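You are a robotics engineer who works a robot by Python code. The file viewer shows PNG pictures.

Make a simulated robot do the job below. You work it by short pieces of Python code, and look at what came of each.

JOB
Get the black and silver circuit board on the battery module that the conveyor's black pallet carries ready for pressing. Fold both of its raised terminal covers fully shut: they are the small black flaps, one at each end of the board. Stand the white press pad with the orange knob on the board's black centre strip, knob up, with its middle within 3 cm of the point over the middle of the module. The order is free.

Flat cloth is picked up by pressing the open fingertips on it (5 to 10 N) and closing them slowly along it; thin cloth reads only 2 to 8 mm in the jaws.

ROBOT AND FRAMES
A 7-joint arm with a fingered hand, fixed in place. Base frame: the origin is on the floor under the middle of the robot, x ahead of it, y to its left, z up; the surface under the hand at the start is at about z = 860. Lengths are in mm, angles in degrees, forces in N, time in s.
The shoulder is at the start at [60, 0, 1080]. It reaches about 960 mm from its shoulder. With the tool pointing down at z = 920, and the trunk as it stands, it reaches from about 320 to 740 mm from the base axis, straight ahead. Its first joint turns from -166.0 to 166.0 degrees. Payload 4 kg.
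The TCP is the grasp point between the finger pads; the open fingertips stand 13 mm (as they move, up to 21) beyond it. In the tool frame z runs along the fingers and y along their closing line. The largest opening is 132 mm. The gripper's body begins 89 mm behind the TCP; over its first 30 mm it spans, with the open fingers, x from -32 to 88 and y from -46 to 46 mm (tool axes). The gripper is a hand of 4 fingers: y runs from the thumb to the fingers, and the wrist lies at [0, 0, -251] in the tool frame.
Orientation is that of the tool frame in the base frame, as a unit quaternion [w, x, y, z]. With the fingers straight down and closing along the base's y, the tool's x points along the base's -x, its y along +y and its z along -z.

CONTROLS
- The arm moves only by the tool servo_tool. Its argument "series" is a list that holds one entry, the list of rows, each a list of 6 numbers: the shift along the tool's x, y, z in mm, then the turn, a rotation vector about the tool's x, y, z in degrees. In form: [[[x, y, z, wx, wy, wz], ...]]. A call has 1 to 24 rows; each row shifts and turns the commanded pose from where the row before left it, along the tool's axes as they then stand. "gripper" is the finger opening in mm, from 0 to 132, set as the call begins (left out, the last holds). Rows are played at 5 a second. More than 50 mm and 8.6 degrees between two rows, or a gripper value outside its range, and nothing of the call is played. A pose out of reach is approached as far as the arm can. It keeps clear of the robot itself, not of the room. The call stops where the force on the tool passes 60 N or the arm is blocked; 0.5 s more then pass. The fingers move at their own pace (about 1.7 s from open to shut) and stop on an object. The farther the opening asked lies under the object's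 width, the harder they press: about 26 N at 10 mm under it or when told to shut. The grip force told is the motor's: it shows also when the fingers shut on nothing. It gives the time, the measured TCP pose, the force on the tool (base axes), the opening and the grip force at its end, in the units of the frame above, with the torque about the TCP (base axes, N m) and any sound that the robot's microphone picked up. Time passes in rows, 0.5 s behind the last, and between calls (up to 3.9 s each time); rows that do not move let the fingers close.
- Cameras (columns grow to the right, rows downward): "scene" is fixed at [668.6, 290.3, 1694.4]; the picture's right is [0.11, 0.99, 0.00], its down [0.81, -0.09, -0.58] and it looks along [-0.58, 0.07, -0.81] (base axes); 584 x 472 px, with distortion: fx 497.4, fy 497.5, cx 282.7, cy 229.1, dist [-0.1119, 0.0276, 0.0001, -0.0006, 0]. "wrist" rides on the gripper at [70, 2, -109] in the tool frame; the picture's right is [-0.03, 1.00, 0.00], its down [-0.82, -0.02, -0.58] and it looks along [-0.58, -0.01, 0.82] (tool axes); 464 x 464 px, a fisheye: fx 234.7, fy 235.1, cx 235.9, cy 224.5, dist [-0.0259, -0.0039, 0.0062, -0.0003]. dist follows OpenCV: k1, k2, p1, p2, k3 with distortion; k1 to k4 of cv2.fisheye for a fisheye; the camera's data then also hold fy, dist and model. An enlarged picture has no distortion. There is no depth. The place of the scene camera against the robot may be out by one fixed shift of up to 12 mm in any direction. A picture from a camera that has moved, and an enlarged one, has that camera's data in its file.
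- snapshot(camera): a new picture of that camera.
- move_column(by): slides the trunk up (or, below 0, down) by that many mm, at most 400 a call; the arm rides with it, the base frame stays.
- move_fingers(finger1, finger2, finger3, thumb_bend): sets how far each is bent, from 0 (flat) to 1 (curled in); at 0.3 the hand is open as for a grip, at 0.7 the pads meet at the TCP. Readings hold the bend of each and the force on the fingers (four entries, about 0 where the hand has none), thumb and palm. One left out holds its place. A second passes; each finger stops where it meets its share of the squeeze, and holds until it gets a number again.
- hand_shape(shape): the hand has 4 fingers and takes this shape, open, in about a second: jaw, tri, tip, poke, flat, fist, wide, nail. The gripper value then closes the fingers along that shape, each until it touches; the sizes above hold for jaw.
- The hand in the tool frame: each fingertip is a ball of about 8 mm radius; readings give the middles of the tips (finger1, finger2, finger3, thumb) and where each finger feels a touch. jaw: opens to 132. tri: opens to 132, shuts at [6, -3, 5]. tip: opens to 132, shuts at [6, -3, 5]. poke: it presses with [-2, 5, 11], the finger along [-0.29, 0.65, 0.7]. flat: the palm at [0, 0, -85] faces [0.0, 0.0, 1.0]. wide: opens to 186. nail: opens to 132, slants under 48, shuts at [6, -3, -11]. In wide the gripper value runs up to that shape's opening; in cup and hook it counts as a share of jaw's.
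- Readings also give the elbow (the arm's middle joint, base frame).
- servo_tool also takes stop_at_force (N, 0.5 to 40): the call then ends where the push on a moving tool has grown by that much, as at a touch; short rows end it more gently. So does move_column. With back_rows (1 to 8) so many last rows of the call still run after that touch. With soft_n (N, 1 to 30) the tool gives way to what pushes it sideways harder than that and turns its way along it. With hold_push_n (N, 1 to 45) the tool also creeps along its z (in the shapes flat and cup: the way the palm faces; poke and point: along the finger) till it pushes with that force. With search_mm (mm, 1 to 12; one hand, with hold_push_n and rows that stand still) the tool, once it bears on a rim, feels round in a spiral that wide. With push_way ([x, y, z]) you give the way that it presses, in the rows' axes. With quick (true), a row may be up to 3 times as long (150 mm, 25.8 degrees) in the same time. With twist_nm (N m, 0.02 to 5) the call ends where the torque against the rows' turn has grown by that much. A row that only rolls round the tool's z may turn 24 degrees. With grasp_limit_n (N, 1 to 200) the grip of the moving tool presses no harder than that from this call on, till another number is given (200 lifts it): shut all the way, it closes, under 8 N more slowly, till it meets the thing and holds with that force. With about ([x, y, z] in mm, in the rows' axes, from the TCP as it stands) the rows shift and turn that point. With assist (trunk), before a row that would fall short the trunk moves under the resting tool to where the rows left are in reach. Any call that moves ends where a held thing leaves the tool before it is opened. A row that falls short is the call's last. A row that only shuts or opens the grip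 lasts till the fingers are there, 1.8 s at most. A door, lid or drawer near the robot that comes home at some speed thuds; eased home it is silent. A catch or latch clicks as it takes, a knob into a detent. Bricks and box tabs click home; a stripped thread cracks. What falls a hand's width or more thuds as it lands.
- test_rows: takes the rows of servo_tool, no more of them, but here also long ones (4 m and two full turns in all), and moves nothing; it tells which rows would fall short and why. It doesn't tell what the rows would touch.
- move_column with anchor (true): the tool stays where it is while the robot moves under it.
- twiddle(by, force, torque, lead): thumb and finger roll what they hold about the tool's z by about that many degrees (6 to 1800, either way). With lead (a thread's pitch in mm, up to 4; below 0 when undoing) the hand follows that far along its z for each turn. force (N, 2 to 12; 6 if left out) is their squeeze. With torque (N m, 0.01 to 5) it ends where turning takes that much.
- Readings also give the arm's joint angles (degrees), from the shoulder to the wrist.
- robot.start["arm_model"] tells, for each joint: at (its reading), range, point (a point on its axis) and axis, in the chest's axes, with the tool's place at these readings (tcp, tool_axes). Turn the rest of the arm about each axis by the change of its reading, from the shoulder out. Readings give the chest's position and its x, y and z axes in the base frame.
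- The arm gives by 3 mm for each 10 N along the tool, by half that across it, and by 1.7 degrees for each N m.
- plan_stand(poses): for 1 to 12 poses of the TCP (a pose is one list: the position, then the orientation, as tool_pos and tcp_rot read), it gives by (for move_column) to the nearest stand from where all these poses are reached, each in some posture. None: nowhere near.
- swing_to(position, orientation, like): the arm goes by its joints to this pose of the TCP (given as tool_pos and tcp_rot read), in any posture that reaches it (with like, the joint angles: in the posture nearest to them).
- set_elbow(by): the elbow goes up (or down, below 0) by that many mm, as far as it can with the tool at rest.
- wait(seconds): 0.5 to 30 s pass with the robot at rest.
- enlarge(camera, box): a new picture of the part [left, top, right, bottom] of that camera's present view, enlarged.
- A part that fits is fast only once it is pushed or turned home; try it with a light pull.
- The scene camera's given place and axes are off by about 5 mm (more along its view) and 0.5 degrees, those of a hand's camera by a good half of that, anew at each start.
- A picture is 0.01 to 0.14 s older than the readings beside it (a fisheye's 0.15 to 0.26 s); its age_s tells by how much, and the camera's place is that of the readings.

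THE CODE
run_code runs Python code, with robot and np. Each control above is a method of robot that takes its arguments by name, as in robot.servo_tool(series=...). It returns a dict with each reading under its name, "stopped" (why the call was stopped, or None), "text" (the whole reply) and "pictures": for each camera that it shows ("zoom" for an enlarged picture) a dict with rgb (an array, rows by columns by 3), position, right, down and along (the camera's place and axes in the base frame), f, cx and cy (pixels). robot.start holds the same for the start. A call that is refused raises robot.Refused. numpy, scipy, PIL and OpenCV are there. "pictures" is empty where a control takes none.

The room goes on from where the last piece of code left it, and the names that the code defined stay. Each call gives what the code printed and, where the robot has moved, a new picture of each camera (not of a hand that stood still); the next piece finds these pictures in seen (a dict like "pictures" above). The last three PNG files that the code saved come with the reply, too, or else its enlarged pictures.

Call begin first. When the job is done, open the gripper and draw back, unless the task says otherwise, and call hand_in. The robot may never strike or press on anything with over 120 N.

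Request:
begin()

```text
The code runs in /workdir/runs/start0.
time_s: 0.0
tool_pos: [189.5, 450.9, 1206.3]
tcp_rot: [-0.001, 0.0, 1.0, 0.0]
ft_force: [-0.2, 0.9, 0.0]
wrist_torque: [0.02, 0.0, 0.01]
finger_gap: 132.0
grasp_force: 0.1
shape: jaw
bend: [0.3, 0.3, 0.3, 0.3]
finger forces: [0.1, 0.0, 0.0, 0.1, 0.0, 0.0]
fingertips: [[18.6, 74.5, 4.1], [-18.4, 74.2, 4.6], [-18.0, -74.5, 5.2], [18.3, -74.5, 4.9]]
joint angles: [-76.9, 16.0, -3.9, 74.9, 1.1, 89.1, -16.9]
elbow: [94.9, 133.3, 1427.7]
trunk travel left (down, up): [-525.0, 65.0]
chest position: [0.9, 0.5, 1079.4]
chest axes: [[1.0, 0.0004, -0.0001], [-0.0004, 1.0, -0.0001], [0.0001, 0.0001, 1.0]]
at 0 s; pictures: scene, wrist
```

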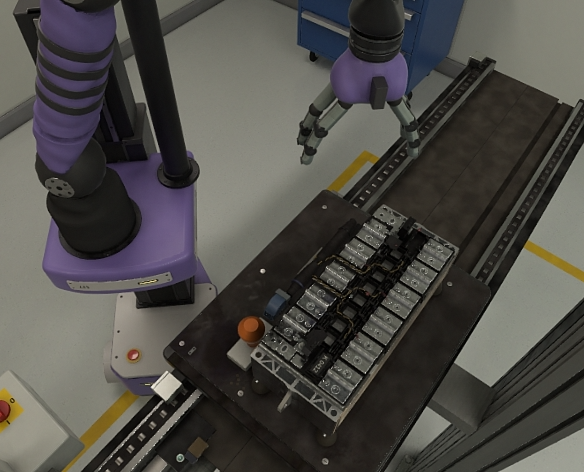

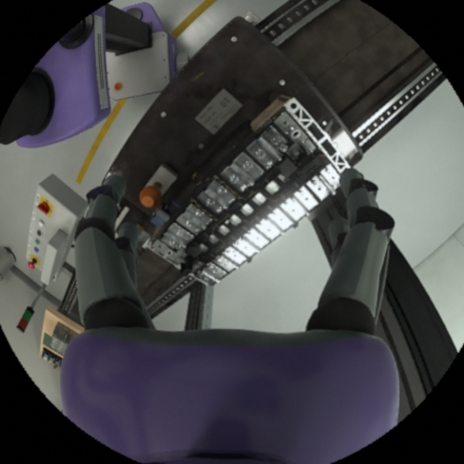

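```python
import json
print({k:(v if k not in('pictures','text') else None) for k,v in robot.start.items()})
for c,p in robot.start['pictures'].items():
    print(c,{k:v for k,v in p.items() if k!='rgb'})
a=robot.enlarge(camera='scene',box=[210,180,480,450])
b=robot.enlarge(camera='scene',box=[340,190,460,310])
c=robot.enlarge(camera='scene',box=[220,280,360,420])
print(a['text'])
print({k:v for k,v in a['pictures']['zoom'].items() if k!='rgb'})
```

```text
{'stopped': None, 'text': None, 'time_s': 0.0, 'tool_pos': [189.5, 450.9, 1206.3], 'tcp_rot': [-0.001, 0.0, 1.0, 0.0], 'ft_force': [-0.2, 0.9, 0.0], 'wrist_torque': [0.02, 0.0, 0.01], 'finger_gap': 132.0, 'grasp_force': 0.1, 'shape': 'jaw', 'bend': [0.3, 0.3, 0.3, 0.3], 'finger forces': [0.1, 0.0, 0.0, 0.1, 0.0, 0.0], 'fingertips': [[18.6, 74.5, 4.1], [-18.4, 74.2, 4.6], [-18.0, -74.5, 5.2], [18.3, -74.5, 4.9]], 'joint angles': [-76.9, 16.0, -3.9, 74.9, 1.1, 89.1, -16.9], 'elbow': [94.9, 133.3, 1427.7], 'trunk travel left (down, up)': [-525.0, 65.0], 'chest position': [0.9, 0.5, 1079.4], 'chest axes': [[1.0, 0.0004, -0.0001], [-0.0004, 1.0, -0.0001], [0.0001, 0.0001, 1.0]], 'pictures': None, 'arm_model': {'at': [-76.93, 15.95, -3.94, 74.94, 1.07, 89.13, -16.94], 'range': [[-164.0, 164.0], [-84.0, 118.0], [-147.0, 147.0], [2.0, 147.0], [-164.0, 164.0], [-115.0, 115.0], [-172.0, 172.0]], 'point': [[59.9, -0.1, -165.4], [59.9, -0.1, 0.2], [66.8, 29.6, 106.8], [93.5, 133.3, 345.3], [123.7, 235.2, 381.3], [188.9, 450.1, 377.9], [188.9, 450.2, 307.9]], 'axis': [[0.0001, 0.0001, -1.0], [-0.9741, 0.2262, -0.0001], [0.0621, 0.2676, 0.9615], [-0.9568, 0.29, -0.0189], [0.2903, 0.9568, -0.0148], [-0.9569, 0.2903, -0.0003], [0.0004, 0.0003, -1.0]], 'slides': [False, False, False, False, False, False, False], 'tcp': [189.0, 450.2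, 126.6], 'tool_axes': [[-1.0, -0.0011, -0.0004], [-0.0011, 1.0, 0.0003], [0.0004, 0.0003, -1.0]]}}
scene {'position': array([ 668.6,  290.3, 1694.4]), 'right': array([0.1149, 0.9934, 0.    ]), 'down': array([ 0.8063, -0.0932, -0.5841]), 'along': array([-0.5802,  0.0671, -0.8117]), 'f': 497.4, 'cx': 282.7, 'cy': 229.1, 'fy': 497.5, 'dist': array([-1.119e-01,  2.760e-02,  1.000e-04, -6.000e-04,  0.000e+00]), 'model': 'radial', 'age_s': 0.123}
wrist {'position': array([ 119.8,  452.4, 1314.9]), 'right': array([2.460e-02, 9.997e-01, 3.000e-04]), 'down': array([ 0.8159, -0.0202,  0.5778]), 'along': array([ 0.5777, -0.0138, -0.8161]), 'f': 234.7, 'cx': 235.9, 'cy': 224.5, 'fy': 235.1, 'dist': array([-0.0259, -0.0039,  0.0062, -0.0003]), 'model': 'fisheye', 'age_s': 0.2}
1.70 times; it has an f, cx and cy of its own
{'position': array([ 668.6,  290.3, 1694.4]), 'right': array([0.1149, 0.9934, 0.    ]), 'down': array([ 0.8063, -0.0932, -0.5841]), 'along': array([-0.5802,  0.0671, -0.8117]), 'f': 843.9, 'cx': 180.7, 'cy': 84.9, 'age_s': 0.123}
at 0 s; pictures: 002_zoom.png, 003_zoom.png, 004_zoom.png
```

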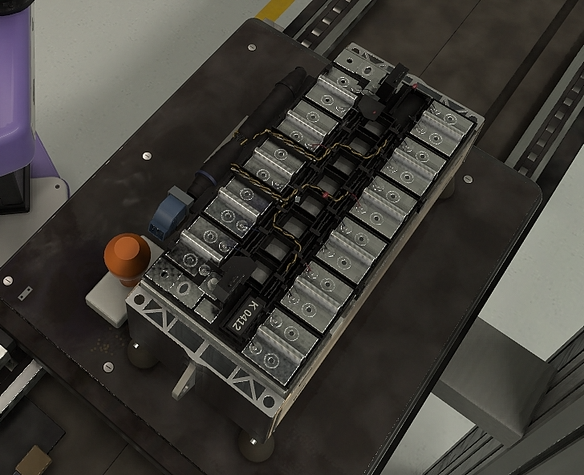

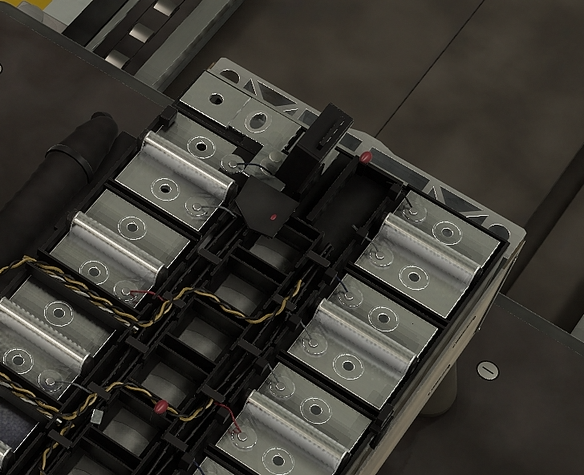

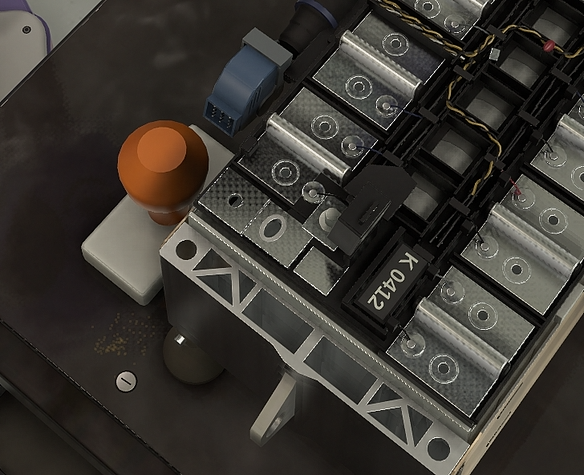

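```python
import cv2
from PIL import Image
from scipy.spatial.transform import Rotation as Rot
np.set_printoptions(precision=2,suppress=True,linewidth=160)
def ray(p,u,v):
    m=p.get('model')
    K=np.array([[p['f'],0,p['cx']],[0,p.get('fy',p['f']),p['cy']],[0,0,1.]])
    pt=np.array([[[u,v]]],float)
    if m=='fisheye':
        xy=cv2.fisheye.undistortPoints(pt,K,np.array(p['dist'],float))[0,0]
    elif m=='radial':
        xy=cv2.undistortPoints(pt,K,np.array(p['dist'],float))[0,0]
    else:
        xy=np.array([(u-p['cx'])/p['f'],(v-p['cy'])/p['f']])
    d=np.array(p['right'])*xy[0]+np.array(p['down'])*xy[1]+np.array(p['along'])
    return np.array(p['position'],float),d/np.linalg.norm(d)
def onz(p,u,v,z):
    o,d=ray(p,u,v); return o+d*(z-o[2])/d[2]
def proj(p,X):
    X=np.atleast_2d(np.array(X,float))-np.array(p['position'])
    C=np.stack([X@p['right'],X@p['down'],X@p['along']],1)
    m=p.get('model')
    K=np.array([[p['f'],0,p['cx']],[0,p.get('fy',p['f']),p['cy']],[0,0,1.]])
    if m=='fisheye':
        return cv2.fisheye.projectPoints(C[None],np.zeros(3),np.zeros(3),K,np.array(p['dist'],float))[0][0]
    if m=='radial':
        return cv2.projectPoints(C,np.zeros(3),np.zeros(3),K,np.array(p['dist'],float))[0][:,0]
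    return np.stack([p['f']*C[:,0]/C[:,2]+p['cx'],p['f']*C[:,1]/C[:,2]+p['cy']],1)
def tri(*obs):
    A=np.zeros((3,3));b=np.zeros(3);rs=[]
    for p,u,v in obs:
        o,d=ray(p,u,v);M=np.eye(3)-np.outer(d,d);A+=M;b+=M@o;rs.append((o,M))
    X=np.linalg.solve(A,b)
    return X,[round(float(np.linalg.norm(M@(X-o))),1) for o,M in rs]
def save(p,name,gamma=0.6,scale=1):
    im=(255*(p['rgb']/255.)**gamma).astype(np.uint8)
    if scale!=1: im=cv2.resize(im,None,fx=scale,fy=scale,interpolation=cv2.INTER_CUBIC)
    Image.fromarray(im).save(name)
def zoom(cam,box,name=None,gamma=0.6):
    p=robot.enlarge(camera=cam,box=box)['pictures']['zoom']
    if name: save(p,name,gamma)
    return p
zA=zoom('scene',[372,205,432,265],'zA.png')
zB=zoom('scene',[283,315,343,375],'zB.png')
zW=zoom('wrist',[130,80,370,320],'zW.png')
```

```text
at 0 s; pictures: zA.png, zB.png, zW.png
```

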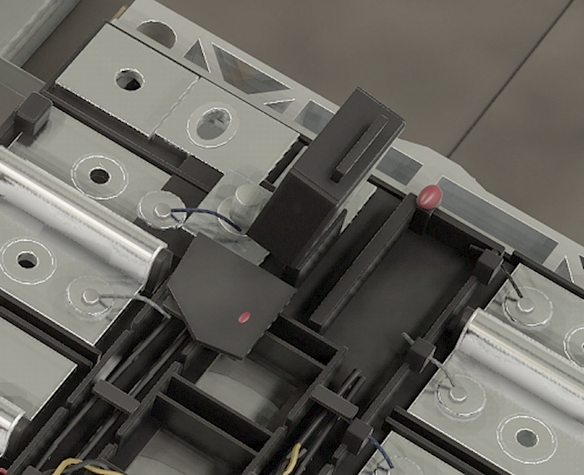

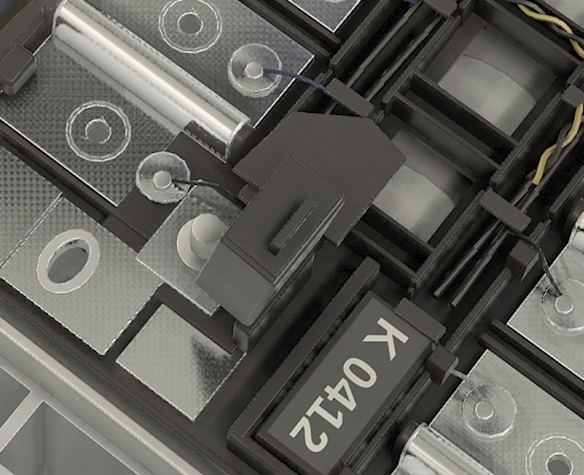

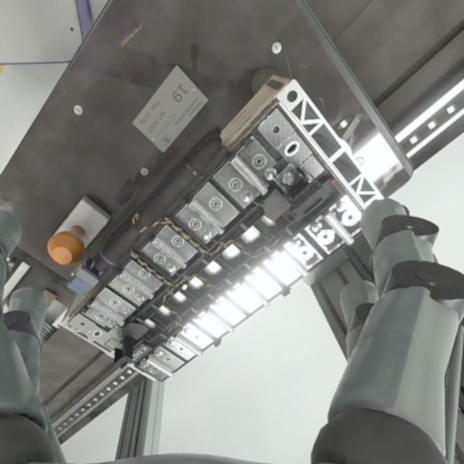

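```python
za=a['pictures']['zoom'];zb=b['pictures']['zoom'];zc=c['pictures']['zoom']
print('far-left hole',tri((zb,230,77),(zW,292,96)))
print('terminal hole',tri((zA,128,79),(zW,276,129)))
print('oval hole',tri((zA,213,123),(zW,292,149)))
print('stud A',tri((zA,247,194),(zW,288,178)))
print('knob top',tri((zc,162,149),(zW,62,254)))
print('red',tri((zA,429,196),(zW,333,181)))
for nm,(p,u,v) in dict(nl=(zc,185,249),nr=(zc,438,449),fl=(zb,230,77),fr=(zb,501,231)).items():
    print(nm,[onz(p,u,v,z) for z in (980,1000,1020)])
```

```text
far-left hole (array([ 152.57,  530.23, 1003.03]), [2.5, 2.5])
terminal hole (array([ 174.  ,  516.71, 1016.93]), [2.1, 2.1])
oval hole (array([ 189.2 ,  531.45, 1018.56]), [2.3, 2.3])
stud A (array([ 211.77,  531.21, 1023.12]), [3.4, 3.4])
knob top (array([320.53, 280.16, 947.5 ]), [1.6, 1.6])
red (array([ 215.75,  570.59, 1021.11]), [3.0, 3.0])
nl [array([384.96, 285.75, 980.  ]), array([ 392.9 ,  285.88, 1000.  ]), array([ 400.84,  286.  , 1020.  ])]
nr [array([484.72, 384.13, 980.  ]), array([ 489.87,  381.5 , 1000.  ]), array([ 495.01,  378.87, 1020.  ])]
fl [array([135.23, 540.95, 980.  ]), array([ 150.17,  533.93, 1000.  ]), array([ 165.1 ,  526.92, 1020.  ])]
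fr [array([233.58, 639.66, 980.  ]), array([ 245.75,  629.88, 1000.  ]), array([ 257.93,  620.1 , 1020.  ])]
at 0 s; pictures: none, as the robot has not moved
```

```python
R0=np.array([[-1,0,0],[0,1,0],[0,0,-1.]])
def Ryaw(psi): return Rot.from_euler('z',psi,degrees=True).as_matrix()@R0
S={'last':robot.start}
def q2R(q): return Rot.from_quat([q[1],q[2],q[3],q[0]]).as_matrix()
def R2q(R):
    q=Rot.from_matrix(R).as_quat(); return [float(q[3]),float(q[0]),float(q[1]),float(q[2])]
def pose():
    r=S['last']; return np.array(r['tool_pos'],float),q2R(r['tcp_rot'])
def rep(r,full=False):
    S['last']=r
    print('t',r['time_s'],'pos',r['tool_pos'],'q',r['tcp_rot'],'F',r['ft_force'],'T',r['wrist_torque'],'gap',r['finger_gap'],'gf',r['grasp_force'],'stop',r['stopped'])
    if full: print(r['text'])
    else:
        for l in r['text'].split('\n'):
            if any(w in l.lower() for w in ('sound','click','thud','short','touch','microph')): print('   >>',l)
    return r
def mkrows(p0,Ra,p1,Rb,step=30,astep=7,nmin=1):
    rv=Rot.from_matrix(Ra.T@Rb).as_rotvec()
    n=int(max(nmin,np.ceil(np.linalg.norm(p1-p0)/step),np.ceil(np.degrees(np.linalg.norm(rv))/astep)))
    rows=[];Rc=Ra.copy()
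    for i in range(n):
        d=Rc.T@((p1-p0)/n)
        rows.append([float(x) for x in list(d)+list(np.degrees(rv)/n)])
        Rc=Rc@Rot.from_rotvec(rv/n).as_matrix()
    return rows
def goto(p,R=None,step=30,astep=7,test=True,full=False,**kw):
    p0,Ra=pose()
    if R is None: R=Ra
    rows=mkrows(p0,Ra,np.array(p,float),R,step,astep)
    for i in range(0,len(rows),24):
        r=rep(robot.servo_tool(series=[rows[i:i+24]],**kw),full)
        if r['stopped']: break
    return r
def test(p,R=None):
    p0,Ra=pose()
    if R is None: R=Ra
    rows=mkrows(p0,Ra,np.array(p,float),R,45,8.5)
    r=robot.test_rows(series=[rows[:24]]); print(r['text']); return r
test([300,440,1170],Ryaw(45))
```

```text
every row is in reach
fingertips at the last pose, as now bent (base frame): [[234.0, 479.0, 1165.0], [260.0, 505.0, 1165.0], [365.0, 400.0, 1166.0], [339.0, 375.0, 1166.0]]
at 0 s; pictures: scene, wrist
```

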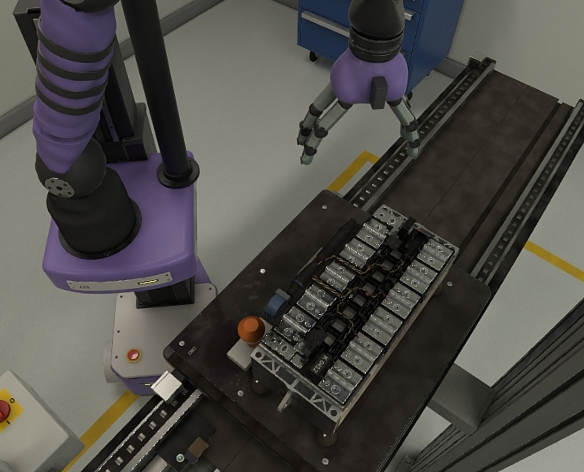

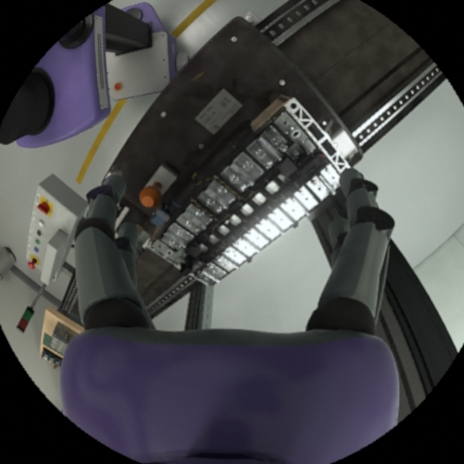

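```python
r=goto([300,440,1150],Ryaw(45),full=True)
w1=robot.snapshot(camera='wrist')['pictures']['wrist']
save(w1,'w1.png',0.7,2)
```

```text
t 1.9 pos [301.7, 439.4, 1149.3] q [-0.001, -0.387, 0.922, -0.002] F [-0.6, -0.6, 0.1] T [-0.04, -0.01, 0.02] gap 132.0 gf 0.1 stop None
time_s: 1.9
tool_pos: [301.7, 439.4, 1149.3]
tcp_rot: [-0.001, -0.387, 0.922, -0.002]
ft_force: [-0.6, -0.6, 0.1]
wrist_torque: [-0.04, -0.01, 0.02]
finger_gap: 132.0
grasp_force: 0.1
shape: jaw
bend: [0.3, 0.3, 0.3, 0.3]
finger forces: [0.0, 0.0, 0.0, 0.1, 0.0, 0.0]
fingertips: [[18.6, 74.5, 4.1], [-18.4, 74.2, 4.6], [-18.0, -74.5, 5.2], [18.3, -74.5, 4.9]]
joint angles: [-60.8, 21.5, 0.5, 76.5, -0.3, 82.2, -74.0]
elbow: [142.6, 149.9, 1410.6]
joints allow a turn about the tool's z of: [290.0, -110.0]
trunk travel left (down, up): [-525.0, 65.0]
chest position: [0.9, 0.5, 1079.4]
chest axes: [[1.0, 0.0004, -0.0001], [-0.0004, 1.0, -0.0001], [0.0001, 0.0001, 1.0]]
at 2 s; pictures: scene, wrist, w1.png
```

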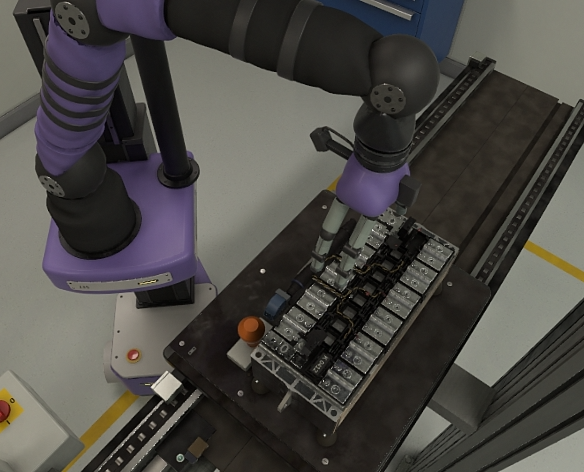

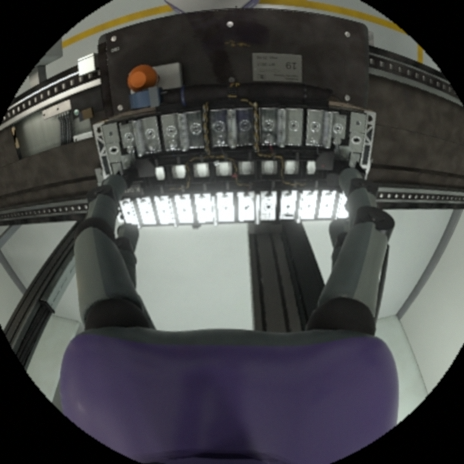

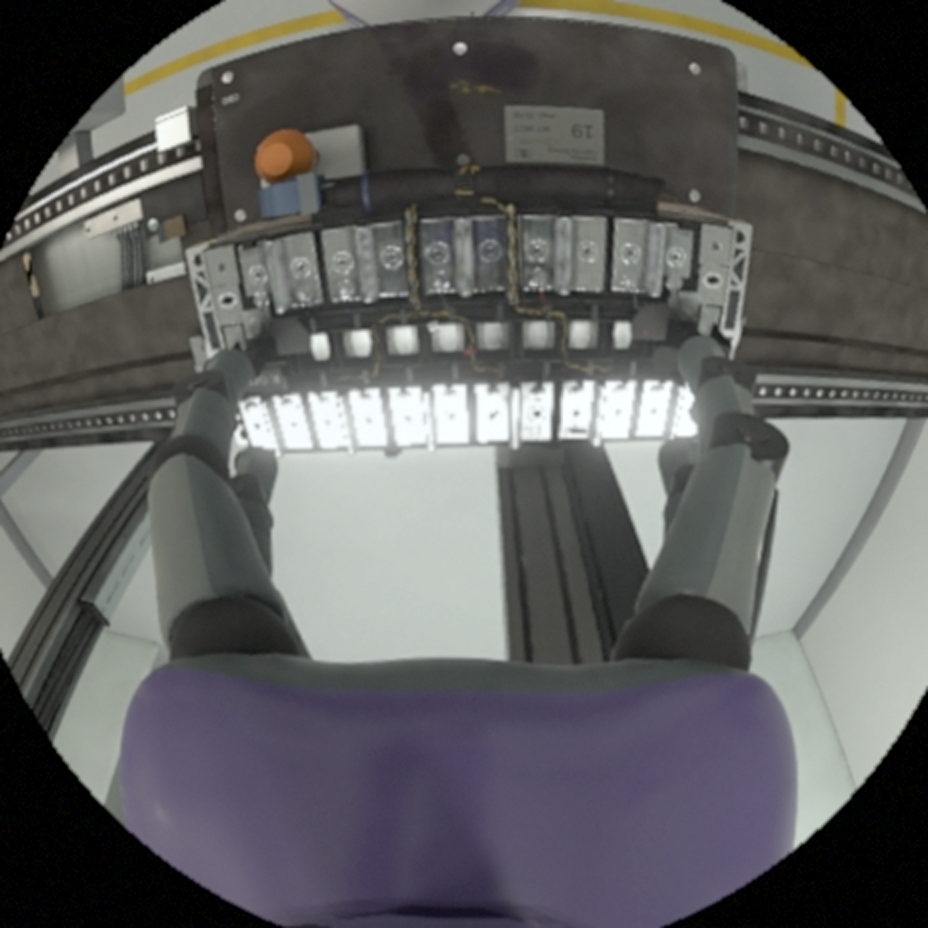

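```python
rep(robot.wait(seconds=0.5))
v1a=zoom('wrist',[85,45,215,175],'v1a.png',0.7)
v1b=zoom('wrist',[270,80,390,200],'v1b.png',0.7)
v1c=zoom('wrist',[170,95,300,225],'v1c.png',0.7)
```

```text
t 2.4 pos [301.4, 439.4, 1149.5] q [0.0, -0.385, 0.923, -0.002] F [0.0, 0.2, 0.1] T [0.0, -0.01, 0.0] gap 132.0 gf 0.1 stop None
at 2 s; pictures: scene, wrist, v1a.png, v1b.png, v1c.png
```

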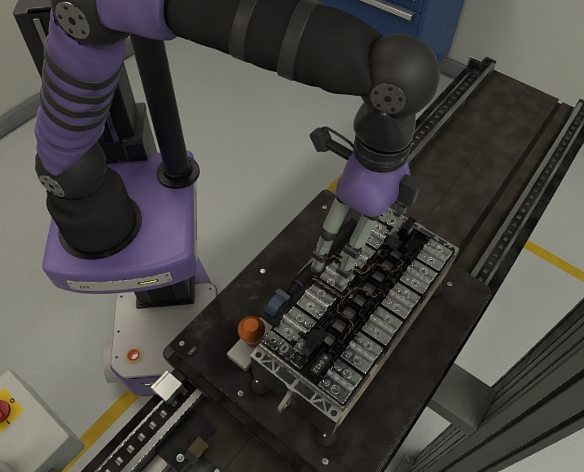

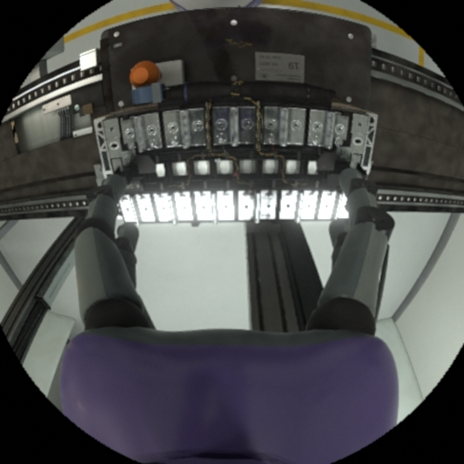

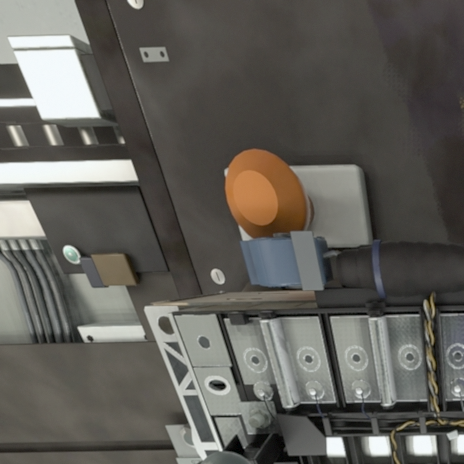

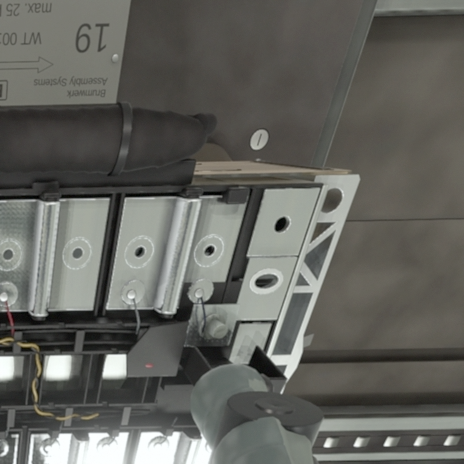

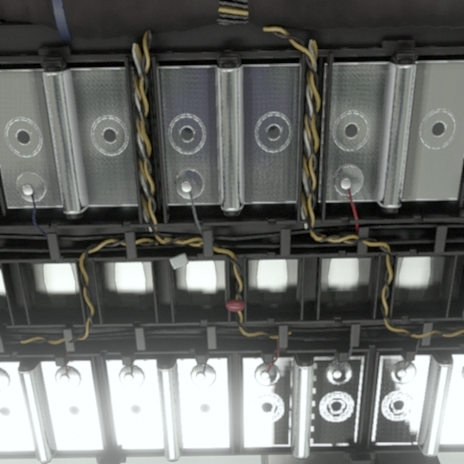

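```python
goto([205,540,1110],Ryaw(45))
rep(robot.wait(seconds=0.5))
v2a=zoom('wrist',[175,120,295,240],'v2a.png',0.6)
v2b=zoom('wrist',[120,60,350,290],'v2b.png',0.6)
```

```text
t 3.8 pos [206.5, 539.5, 1111.6] q [0.002, -0.381, 0.925, 0.002] F [0.3, -1.0, -0.1] T [0.04, 0.02, 0.02] gap 132.0 gf 0.0 stop None
t 4.3 pos [201.0, 541.1, 1110.2] q [0.001, -0.382, 0.924, 0.001] F [-0.2, -0.2, 0.6] T [-0.03, -0.01, -0.02] gap 132.0 gf 0.1 stop None
at 4 s; pictures: scene, wrist, v2a.png, v2b.png
```

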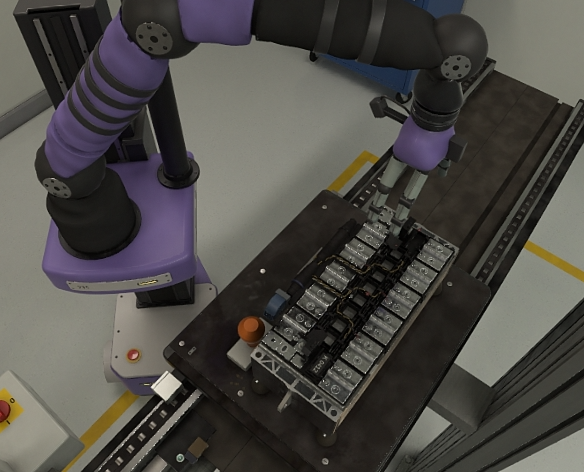

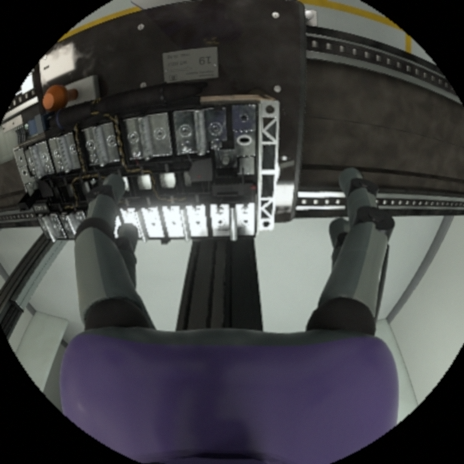

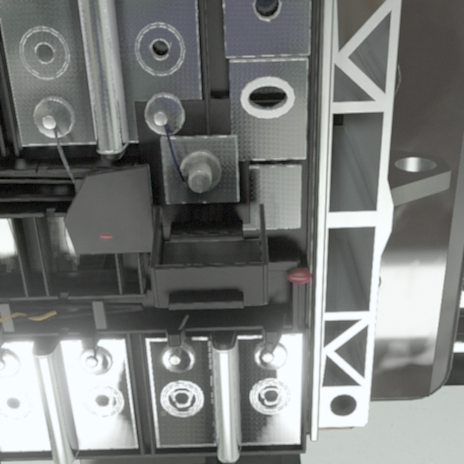

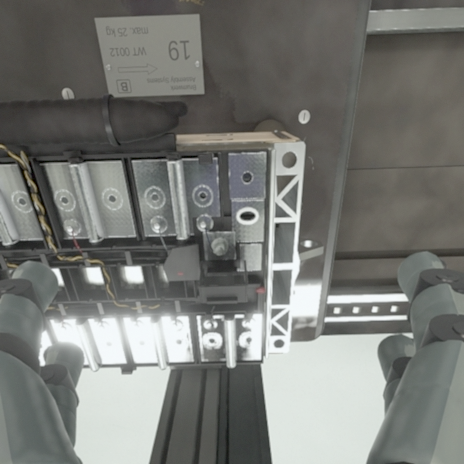

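```python
goto([215,555,1110],Ryaw(-45))
rep(robot.wait(seconds=0.7))
v3a=zoom('wrist',[185,130,285,230],'v3a.png',0.6)
v3b=zoom('wrist',[120,60,350,290],'v3b.png',0.6)
```

```text
t 7.3 pos [218.5, 554.9, 1109.7] q [0.001, 0.383, 0.924, -0.002] F [0.4, -0.6, 0.4] T [0.02, 0.0, 0.02] gap 132.0 gf 0.0 stop None
t 8.0 pos [218.5, 554.7, 1109.4] q [-0.001, 0.382, 0.924, 0.0] F [0.1, -0.2, -0.1] T [0.01, 0.02, -0.01] gap 132.0 gf 0.1 stop None
at 8 s; pictures: scene, wrist, v3a.png, v3b.png
```

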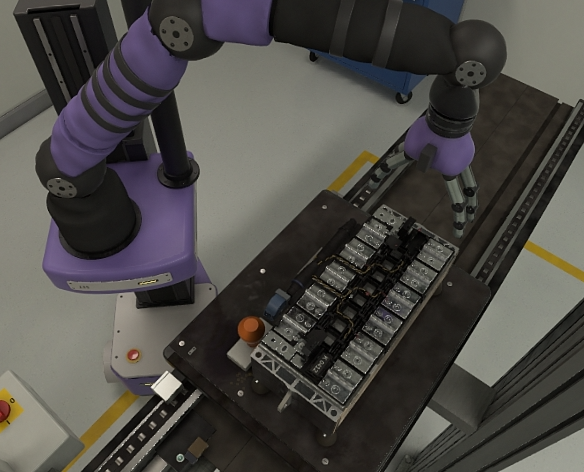

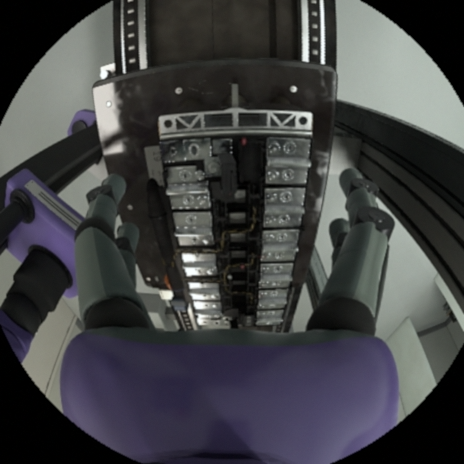

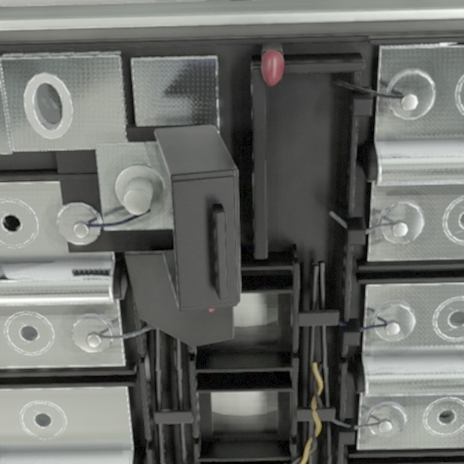

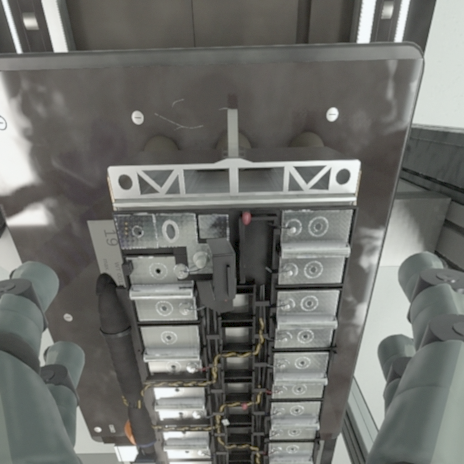

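```python
P={}
P['openTop+L']=tri((v2a,266,262),(v3a,173,176))
P['plateTop+L']=tri((v2a,267,305),(v3a,238,171))
P['openTop-L']=tri((v2a,155,266),(v3a,179,311))
P['plateTop-L']=tri((v2a,155,309),(v3a,240,305))
P['openBase+L']=tri((v2a,261,204),(v3a,155,129))
P['stud']=tri((v2a,199,178),(v3a,137,196))
P['oval']=tri((v2a,268,97),(v3a,48,105),(v1b,266,281))
P['hole fl']=tri((v2b,289,159),(v3b,125,182),(v1b,332,200))
P['hole fr']=tri((v2a,343,404),(v3b,343,176))
P['red']=tri((v2a,299,275),(v3a,273,67))
P['shutter red']=tri((v2a,105,237),(v3a,211,309))
for k,v in P.items(): print(k,v)
print('scene says', tri((zA,213,123),(v2a,268,97),(v3a,48,105)), proj(zA,P['oval'][0]))
```

```text
openTop+L (array([ 204.23,  551.94, 1053.8 ]), [2.0, 2.0])
plateTop+L (array([ 211.9 ,  560.04, 1053.03]), [2.0, 2.0])
openTop-L (array([ 221.3 ,  534.33, 1055.91]), [2.3, 2.3])
plateTop-L (array([ 229.92,  541.96, 1053.66]), [1.7, 1.7])
openBase+L (array([ 201.16,  548.8 , 1030.13]), [1.5, 1.5])
stud (array([ 208.15,  534.64, 1025.58]), [1.6, 1.6])
oval (array([ 187.97,  534.14, 1009.06]), [4.7, 3.6, 5.2])
hole fl (array([150.93, 532.8 , 993.63]), [4.3, 3.1, 5.1])
hole fr (array([ 237.66,  622.76, 1004.97]), [1.9, 1.9])
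red (array([ 210.09,  571.47, 1024.37]), [2.0, 2.0])
shutter red (array([ 235.24,  527.28, 1028.08]), [1.9, 1.9])
scene says (array([ 185.25,  534.64, 1015.26]), [1.3, 2.3, 2.0]) [[205.4  145.35]]
at 8 s; pictures: none, as the robot has not moved
```

```python
goto([322,455,1115],Ryaw(-45))
rep(robot.wait(seconds=0.7))
v4b=zoom('wrist',[120,60,350,290],'v4b.png',0.6)
goto([425,345,1115],Ryaw(-45))
rep(robot.wait(seconds=0.7))
v5a=zoom('wrist',[185,130,285,230],'v5a.png',0.6)
v5b=zoom('wrist',[120,60,350,290],'v5b.png',0.6)
```

```text
t 9.4 pos [321.2, 455.8, 1114.0] q [-0.001, 0.385, 0.923, -0.001] F [0.1, 0.1, -0.3] T [0.0, 0.01, 0.01] gap 132.0 gf 0.0 stop None
t 10.1 pos [321.0, 455.8, 1113.9] q [-0.001, 0.385, 0.923, -0.002] F [-0.4, 0.2, 0.3] T [-0.03, -0.02, 0.01] gap 132.0 gf 0.0 stop None
t 11.7 pos [423.9, 344.0, 1117.6] q [0.002, 0.381, 0.925, 0.001] F [-0.4, 0.0, 0.3] T [-0.01, -0.02, -0.01] gap 132.0 gf 0.0 stop None
t 12.4 pos [425.9, 343.1, 1117.1] q [0.003, 0.381, 0.925, 0.001] F [-1.0, -0.4, 0.1] T [0.02, -0.03, 0.02] gap 132.0 gf 0.2 stop None
at 12 s; pictures: scene, wrist, v4b.png, v5a.png, v5b.png
```

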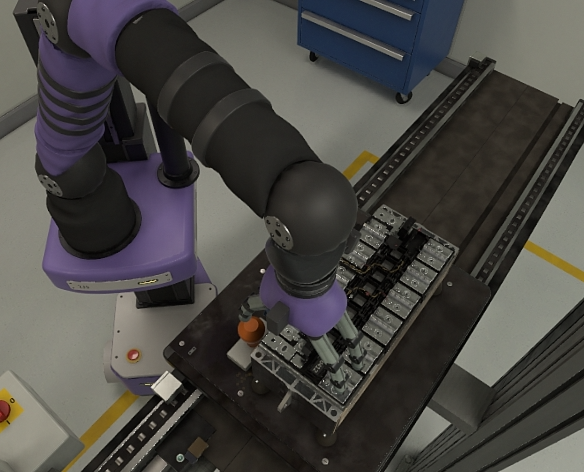

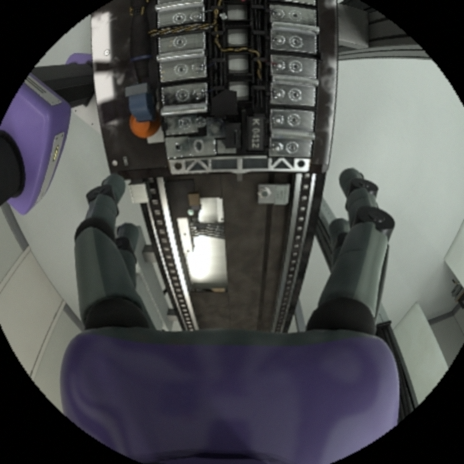

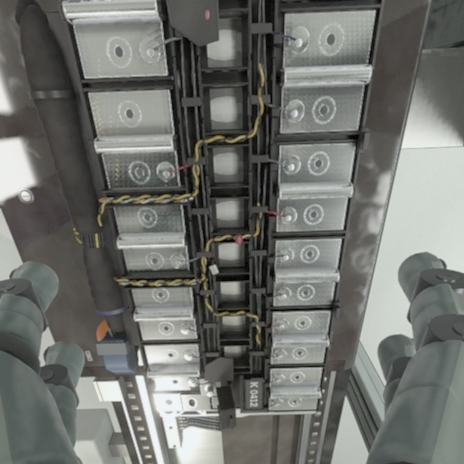

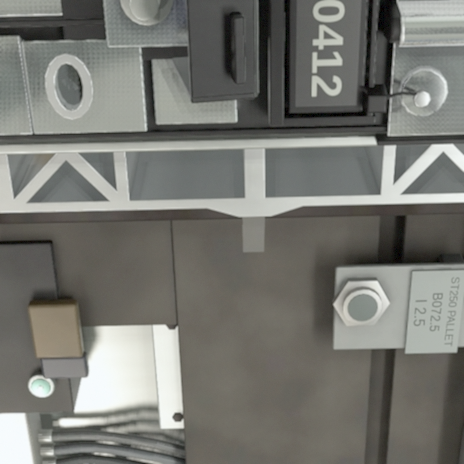

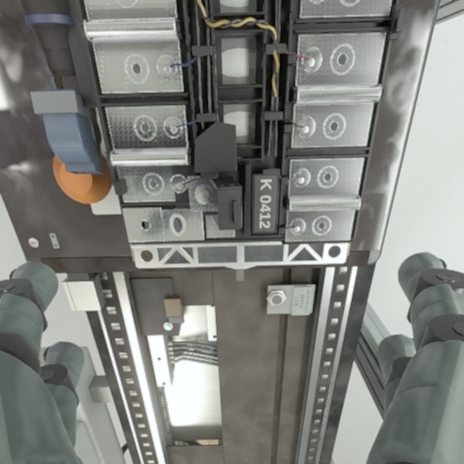

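```python
v5c=zoom('wrist',[185,80,285,180],'v5c.png',0.6)
v5d=zoom('wrist',[95,65,195,165],None,0.6)
goto([390,355,1115],Ryaw(45))
rep(robot.wait(seconds=0.7))
v6a=zoom('wrist',[175,120,295,240],'v6a.png',0.6)
v6b=zoom('wrist',[120,30,350,260],'v6b.png',0.6)
```

```text
t 15.3 pos [388.9, 355.6, 1115.8] q [0.001, -0.383, 0.924, 0.004] F [0.0, 0.9, 0.8] T [0.01, 0.0, -0.03] gap 132.0 gf 0.1 stop None
t 16.0 pos [388.9, 355.6, 1115.7] q [0.001, -0.381, 0.925, 0.004] F [-0.2, 0.8, -0.1] T [0.02, 0.02, -0.03] gap 132.0 gf 0.0 stop None
at 16 s; pictures: scene, wrist, v5c.png, v6a.png, v6b.png
```

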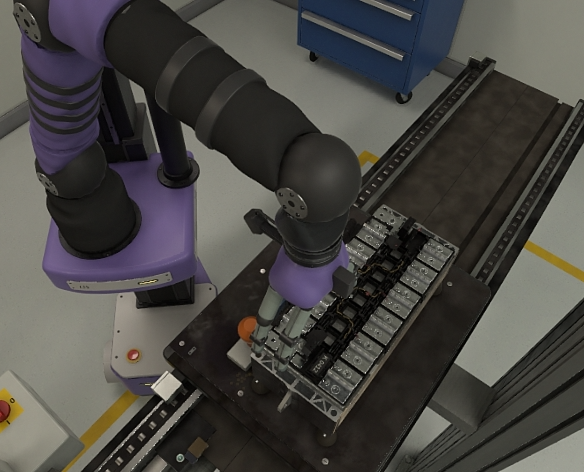

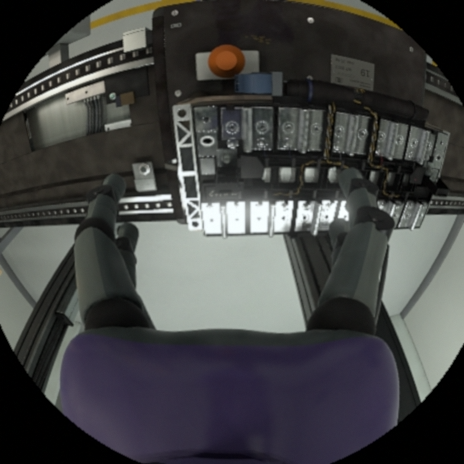

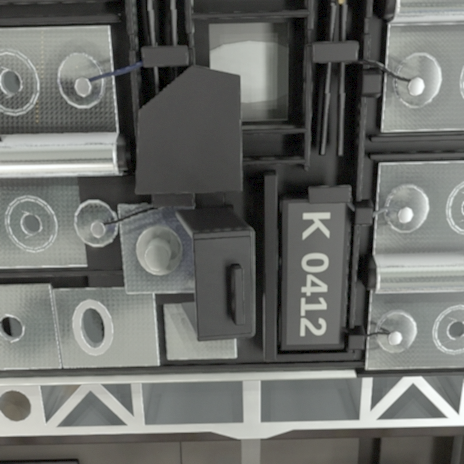

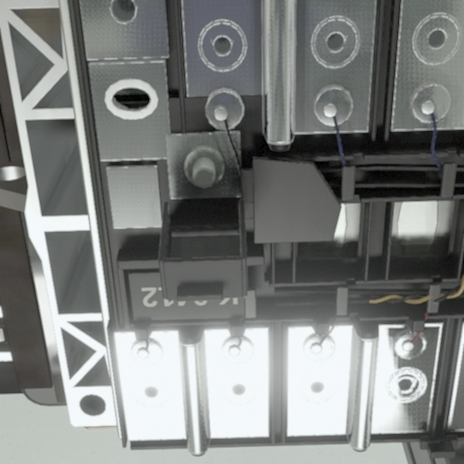

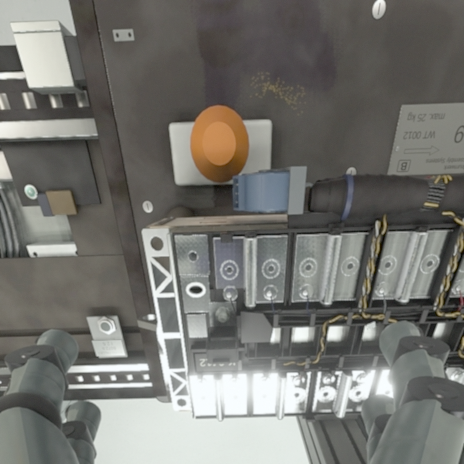

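```python
from scipy.optimize import least_squares
OBS={
'ovalA':[(zA,213,123),(zW,292,149),(v1b,266,281),(v2a,268,97),(v3a,48,105)],
'fl':[(zb,230,77),(zW,292,96),(v1b,332,200),(v2b,289,159),(v3b,125,182)],
'fr':[(zb,501,231),(v2a,343,404),(v3b,343,176)],
'thA':[(zA,128,79),(v1b,282,223),(v2b,247,178),(zW,276,129)],
'studA':[(zA,247,194),(v2a,199,178),(v3a,137,196)],
'redA':[(zA,429,196),(v2a,299,275),(v3a,273,67)],
'shutA':[(zA,244,317),(v1b,149,366),(v2a,105,237),(v4b,207,14)],
'ovalB':[(zB,67,262),(v1a,218,384),(v5c,92,326),(v6a,131,99)],
'nl':[(zc,185,249),(v1a,165,324),(v5b,142,257),(v6b,157,242)],
'nr':[(zc,438,449),(v5b,335,251),(v6a,92,404)],
'studB':[(zB,205,230),(v5c,157,254),(v6a,203,171)],
'redM':[(zb,160,407),(v1c,235,306),(v4b,238,240),(v3b,245,406)],
'tag':[(zb,97,416),(v1c,179,262),(v4b,214,269)],
'knob':[(zc,162,149),(v1a,255,198),(v6b,219,143)],
'b1':[(v5c,97,229),(v6a,222,113),(zB,165,180)],
'b2':[(v5c,82,85),(v6a,331,110),(zB,255,71)],
'b3':[(v5c,395,339),(v6a,143,350),(zB,484,411)],
'b4':[(v5c,405,214),(v6a,235,349),(zB,565,303)],
'a1':[(v3a,81,229),(v2a,162,117),(zA,162,210)],
'a2':[(v3a,94,340),(v2a,48,122),(zA,91,296)],
'a3':[(v3a,409,102),(v2a,268,356),(zA,523,307)],
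'a4':[(v3a,401,229),(v2a,175,358),(zA,459,395)],
'A_open+L':[(v2a,266,262),(v3a,173,176),(zA,358,87)],
'A_plate+L':[(v2a,267,305),(v3a,238,171),(zA,404,119)],
'A_open-L':[(v2a,155,266),(v3a,179,311),(zA,289,174)],
'A_plate-L':[(v2a,155,309),(v3a,240,305),(zA,337,205)],
'A_openBase+L':[(v2a,261,204),(v3a,155,129)],
'B_open+L':[(v5c,195,238),(v6a,245,258)],
'B_plate+L':[(v5c,254,235),(v6a,246,295)],
'B_open-L':[(v5c,198,341),(v6a,161,260)],
'B_plate-L':[(v5c,255,338),(v6a,163,298)],
}
def isscene(p): return abs(p['position'][2]-1694.4)<1
CORR=np.zeros(12)
def fix(p,c=None):
    c=CORR if c is None else c
    k=c[:6] if isscene(p) else c[6:]
    A=np.stack([p['right'],p['down'],p['along']],1)
    A2=A@Rot.from_rotvec(np.radians(k[3:])).as_matrix()
    q=dict(p); q['position']=np.array(p['position'])+A@k[:3]; q['right'],q['down'],q['along']=A2.T
    return q
def trif(*obs): return tri(*[(fix(p),u,v) for p,u,v in obs])
def BA():
    names=list(OBS)
    X0=np.array([tri(*OBS[n])[0] for n in names])
    def res(x):
        c=x[:12];X=x[12:].reshape(-1,3);r=[]
        for n,Xi in zip(names,X):
            for p,u,v in OBS[n]:
                o,d=ray(fix(p,c),u,v); e=(Xi-o)-d*((Xi-o)@d); r+=list(e/0.6)
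        r+=list(c[:3]/8)+list(c[3:6]/0.5)+list(c[6:9]/3)+list(c[9:]/0.3)
        return np.array(r)
    s=least_squares(res,np.r_[np.zeros(12),X0.ravel()],loss='soft_l1')
    return s.x[:12],dict(zip(names,s.x[12:].reshape(-1,3)))
CORR,PT=BA()
print(CORR)
for n in OBS: print(n,PT[n],trif(*OBS[n])[1])
C=(PT['fl']+PT['fr']+PT['nl']+PT['nr'])/4
L=(PT['fl']+PT['fr']-PT['nl']-PT['nr']);L[2]=0;L/=np.linalg.norm(L);W=np.array([L[1],-L[0],0]);Z=np.array([0,0,1.])
print(C,L,W,np.degrees(np.arctan2(L[1],L[0])))
def tom(X): X=np.array(X,float); return np.array([(X-C)@L,(X-C)@W,X[2]])
def fromm(l,w,z): X=C+l*L+w*W; X[2]=z; return X
for n in OBS: print(n,tom(PT[n]))
```

```text
[-1.45 12.79  6.27  0.42 -0.06 -0.77 -4.26  0.34  0.23  1.55  1.19  0.39]
ovalA [ 183.6   534.18 1004.  ] [0.6, 1.5, 1.9, 2.6, 1.0]
fl [145.3  533.15 987.21] [0.2, 1.4, 1.0, 2.7, 1.4]
fr [240.42 629.57 987.01] [1.4, 2.9, 2.7]
thA [ 167.66  519.71 1000.78] [1.1, 1.4, 1.2, 1.1]
studA [ 207.71  534.2  1011.02] [0.0, 1.5, 1.5]
redA [ 210.76  573.4  1009.37] [0.5, 2.2, 2.0]
shutA [ 237.09  527.34 1007.43] [1.0, 2.6, 1.2, 0.6]
ovalB [ 393.87  325.03 1000.03] [0.8, 0.4, 3.5, 2.5]
nl [392.82 286.08 984.26] [1.5, 1.3, 4.2, 1.8]
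nr [488.67 383.96 980.9 ] [0.4, 1.9, 1.9]
studB [ 392.66  350.61 1006.01] [0.4, 2.9, 2.6]
redM [ 321.27  461.22 1006.95] [0.5, 1.4, 1.1, 0.4]
tag [ 322.59  435.7  1006.75] [0.5, 1.7, 1.4]
knob [320.23 278.   934.63] [0.3, 0.3, 0.6]
b1 [ 380.28  344.59 1002.12] [2.9, 2.3, 0.7]
b2 [ 359.95  364.8  1002.47] [3.1, 2.3, 0.9]
b3 [ 439.84  378.47 1025.49] [2.0, 11.1, 13.0]
b4 [ 421.59  396.83 1024.52] [2.4, 10.2, 12.3]
a1 [ 205.16  517.6  1004.13] [1.8, 2.0, 0.3]
a2 [ 225.56  497.57 1003.79] [1.4, 1.5, 0.2]
a3 [ 237.59  587.74 1004.24] [2.3, 2.6, 0.5]
a4 [ 257.96  568.1  1004.26] [2.5, 2.7, 0.7]
A_open+L [ 204.56  552.1  1042.44] [1.8, 1.6, 0.6]
A_plate+L [ 212.61  560.36 1040.87] [1.9, 1.6, 0.4]
A_open-L [ 224.01  532.97 1041.01] [2.5, 2.1, 1.0]
A_plate-L [ 232.1   541.27 1039.97] [1.8, 1.5, 0.6]
A_openBase+L [ 199.92  549.1  1016.92] [1.4, 1.4]
B_open+L [ 393.97  364.58 1041.96] [2.4, 2.4]
B_plate+L [ 401.86  372.72 1038.91] [2.2, 2.2]
B_open-L [ 408.03  350.22 1041.74] [2.5, 2.5]
B_plate-L [ 416.83  358.28 1037.96] [2.4, 2.4]
[316.8  458.19 984.85] [-0.71  0.7   0.  ] [0.7  0.71 0.  ] 135.17839264905516
ovalA [ 148.05  -39.99 1004.  ]
fl [174.48 -67.72 987.21]
fr [174.99  67.72 987.01]
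thA [ 149.16  -61.49 1000.78]
studA [ 130.96  -22.99 1011.02]
redA [ 156.43    6.97 1009.37]
shutA [ 105.28   -7.15 1007.43]
ovalB [-148.53  -40.12 1000.03]
nl [-175.24  -68.49  984.26]
nr [-174.23   68.49  980.9 ]
studB [-129.65  -22.84 1006.01]
redM [  -1.03    5.3  1006.95]
tag [ -19.96  -11.88 1006.75]
knob [-129.45 -125.4   934.63]
b1 [-125.1   -35.83 1002.12]
b2 [ -96.44  -35.83 1002.47]
b3 [-143.47   30.18 1025.49]
b4 [-117.59   30.34 1024.52]
a1 [ 121.06  -36.56 1004.13]
a2 [  92.48  -36.39 1003.79]
a3 [ 147.5    36.05 1004.24]
a4 [ 119.21   36.49 1004.26]
A_open+L [ 145.81  -12.51 1042.44]
A_plate+L [ 145.92   -0.98 1040.87]
A_open-L [ 118.53  -12.37 1041.01]
A_plate-L [ 118.64   -0.78 1039.97]
A_openBase+L [ 146.98  -17.91 1016.92]
B_open+L [-120.72  -12.01 1041.96]
B_plate+L [-120.58   -0.67 1038.91]
B_open-L [-140.82  -12.28 1041.74]
B_plate-L [-141.38   -0.35 1037.96]
at 16 s; pictures: none, as the robot has not moved
```

```python
for n in ['zW','v1a','v1b','v2a','v2b','v3a','v3b','v5c','v6a','v6b']:
    p=globals()[n]; print(n,{k:v for k,v in p.items() if k!='rgb'})
print({k:v for k,v in seen['wrist'].items() if k!='rgb'})
```

```text
zW {'position': array([ 119.8,  452.4, 1314.9]), 'right': array([0.02, 1.  , 0.  ]), 'down': array([ 0.82, -0.02,  0.58]), 'along': array([ 0.58, -0.01, -0.82]), 'f': 340.7, 'cx': 197.0, 'cy': 290.4, 'age_s': 0.2}
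v1a {'position': array([ 251.8,  391.9, 1258.3]), 'right': array([-0.69,  0.72, -0.  ]), 'down': array([0.59, 0.57, 0.58]), 'along': array([ 0.42,  0.4 , -0.82]), 'f': 446.0, 'cx': 487.6, 'cy': 559.4, 'age_s': 0.202}
v1b {'position': array([ 251.8,  391.9, 1258.3]), 'right': array([-0.69,  0.72, -0.  ]), 'down': array([0.59, 0.57, 0.58]), 'along': array([ 0.42,  0.4 , -0.82]), 'f': 573.7, 'cx': -84.6, 'cy': 518.8, 'age_s': 0.202}
v2a {'position': array([ 149.9,  492.2, 1219.5]), 'right': array([-0.69,  0.72,  0.  ]), 'down': array([0.59, 0.56, 0.58]), 'along': array([ 0.42,  0.4 , -0.81]), 'f': 820.1, 'cx': 235.6, 'cy': 406.1, 'age_s': 0.185}
v2b {'position': array([ 149.9,  492.2, 1219.5]), 'right': array([-0.69,  0.72,  0.  ]), 'down': array([0.59, 0.56, 0.58]), 'along': array([ 0.42,  0.4 , -0.81]), 'f': 340.7, 'cx': 234.2, 'cy': 344.0, 'age_s': 0.185}
v3a {'position': array([ 170.9,  604.9, 1220.3]), 'right': array([ 0.72,  0.69, -0.  ]), 'down': array([ 0.56, -0.59,  0.58]), 'along': array([ 0.4 , -0.42, -0.82]), 'f': 1005.6, 'cx': 236.1, 'cy': 438.6, 'age_s': 0.188}
v3b {'position': array([ 170.9,  604.9, 1220.3]), 'right': array([ 0.72,  0.69, -0.  ]), 'down': array([ 0.56, -0.59,  0.58]), 'along': array([ 0.4 , -0.42, -0.82]), 'f': 340.7, 'cx': 234.2, 'cy': 344.0, 'age_s': 0.188}
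v5c {'position': array([ 374.5,  392.9, 1225.1]), 'right': array([0.72, 0.69, 0.  ]), 'down': array([ 0.56, -0.59,  0.58]), 'along': array([ 0.4 , -0.42, -0.81]), 'f': 860.9, 'cx': 236.0, 'cy': 628.8, 'age_s': 0.203}
v6a {'position': array([ 339. ,  306.2, 1225.3]), 'right': array([-0.69,  0.73,  0.01]), 'down': array([0.59, 0.56, 0.58]), 'along': array([ 0.42,  0.4 , -0.81]), 'f': 820.1, 'cx': 235.6, 'cy': 406.1, 'age_s': 0.181}
v6b {'position': array([ 339. ,  306.2, 1225.3]), 'right': array([-0.69,  0.73,  0.01]), 'down': array([0.59, 0.56, 0.58]), 'along': array([ 0.42,  0.4 , -0.81]), 'f': 302.4, 'cx': 234.2, 'cy': 402.8, 'age_s': 0.181}
{'position': array([ 339. ,  306.2, 1225.3]), 'right': array([-0.69,  0.73,  0.01]), 'down': array([0.59, 0.56, 0.58]), 'along': array([ 0.42,  0.4 , -0.81]), 'f': 234.7, 'cx': 235.9, 'cy': 224.5, 'fy': 235.1, 'dist': array([-0.03, -0.  ,  0.01, -0.  ]), 'model': 'fisheye', 'age_s': 0.181}
at 16 s; pictures: none, as the robot has not moved
```

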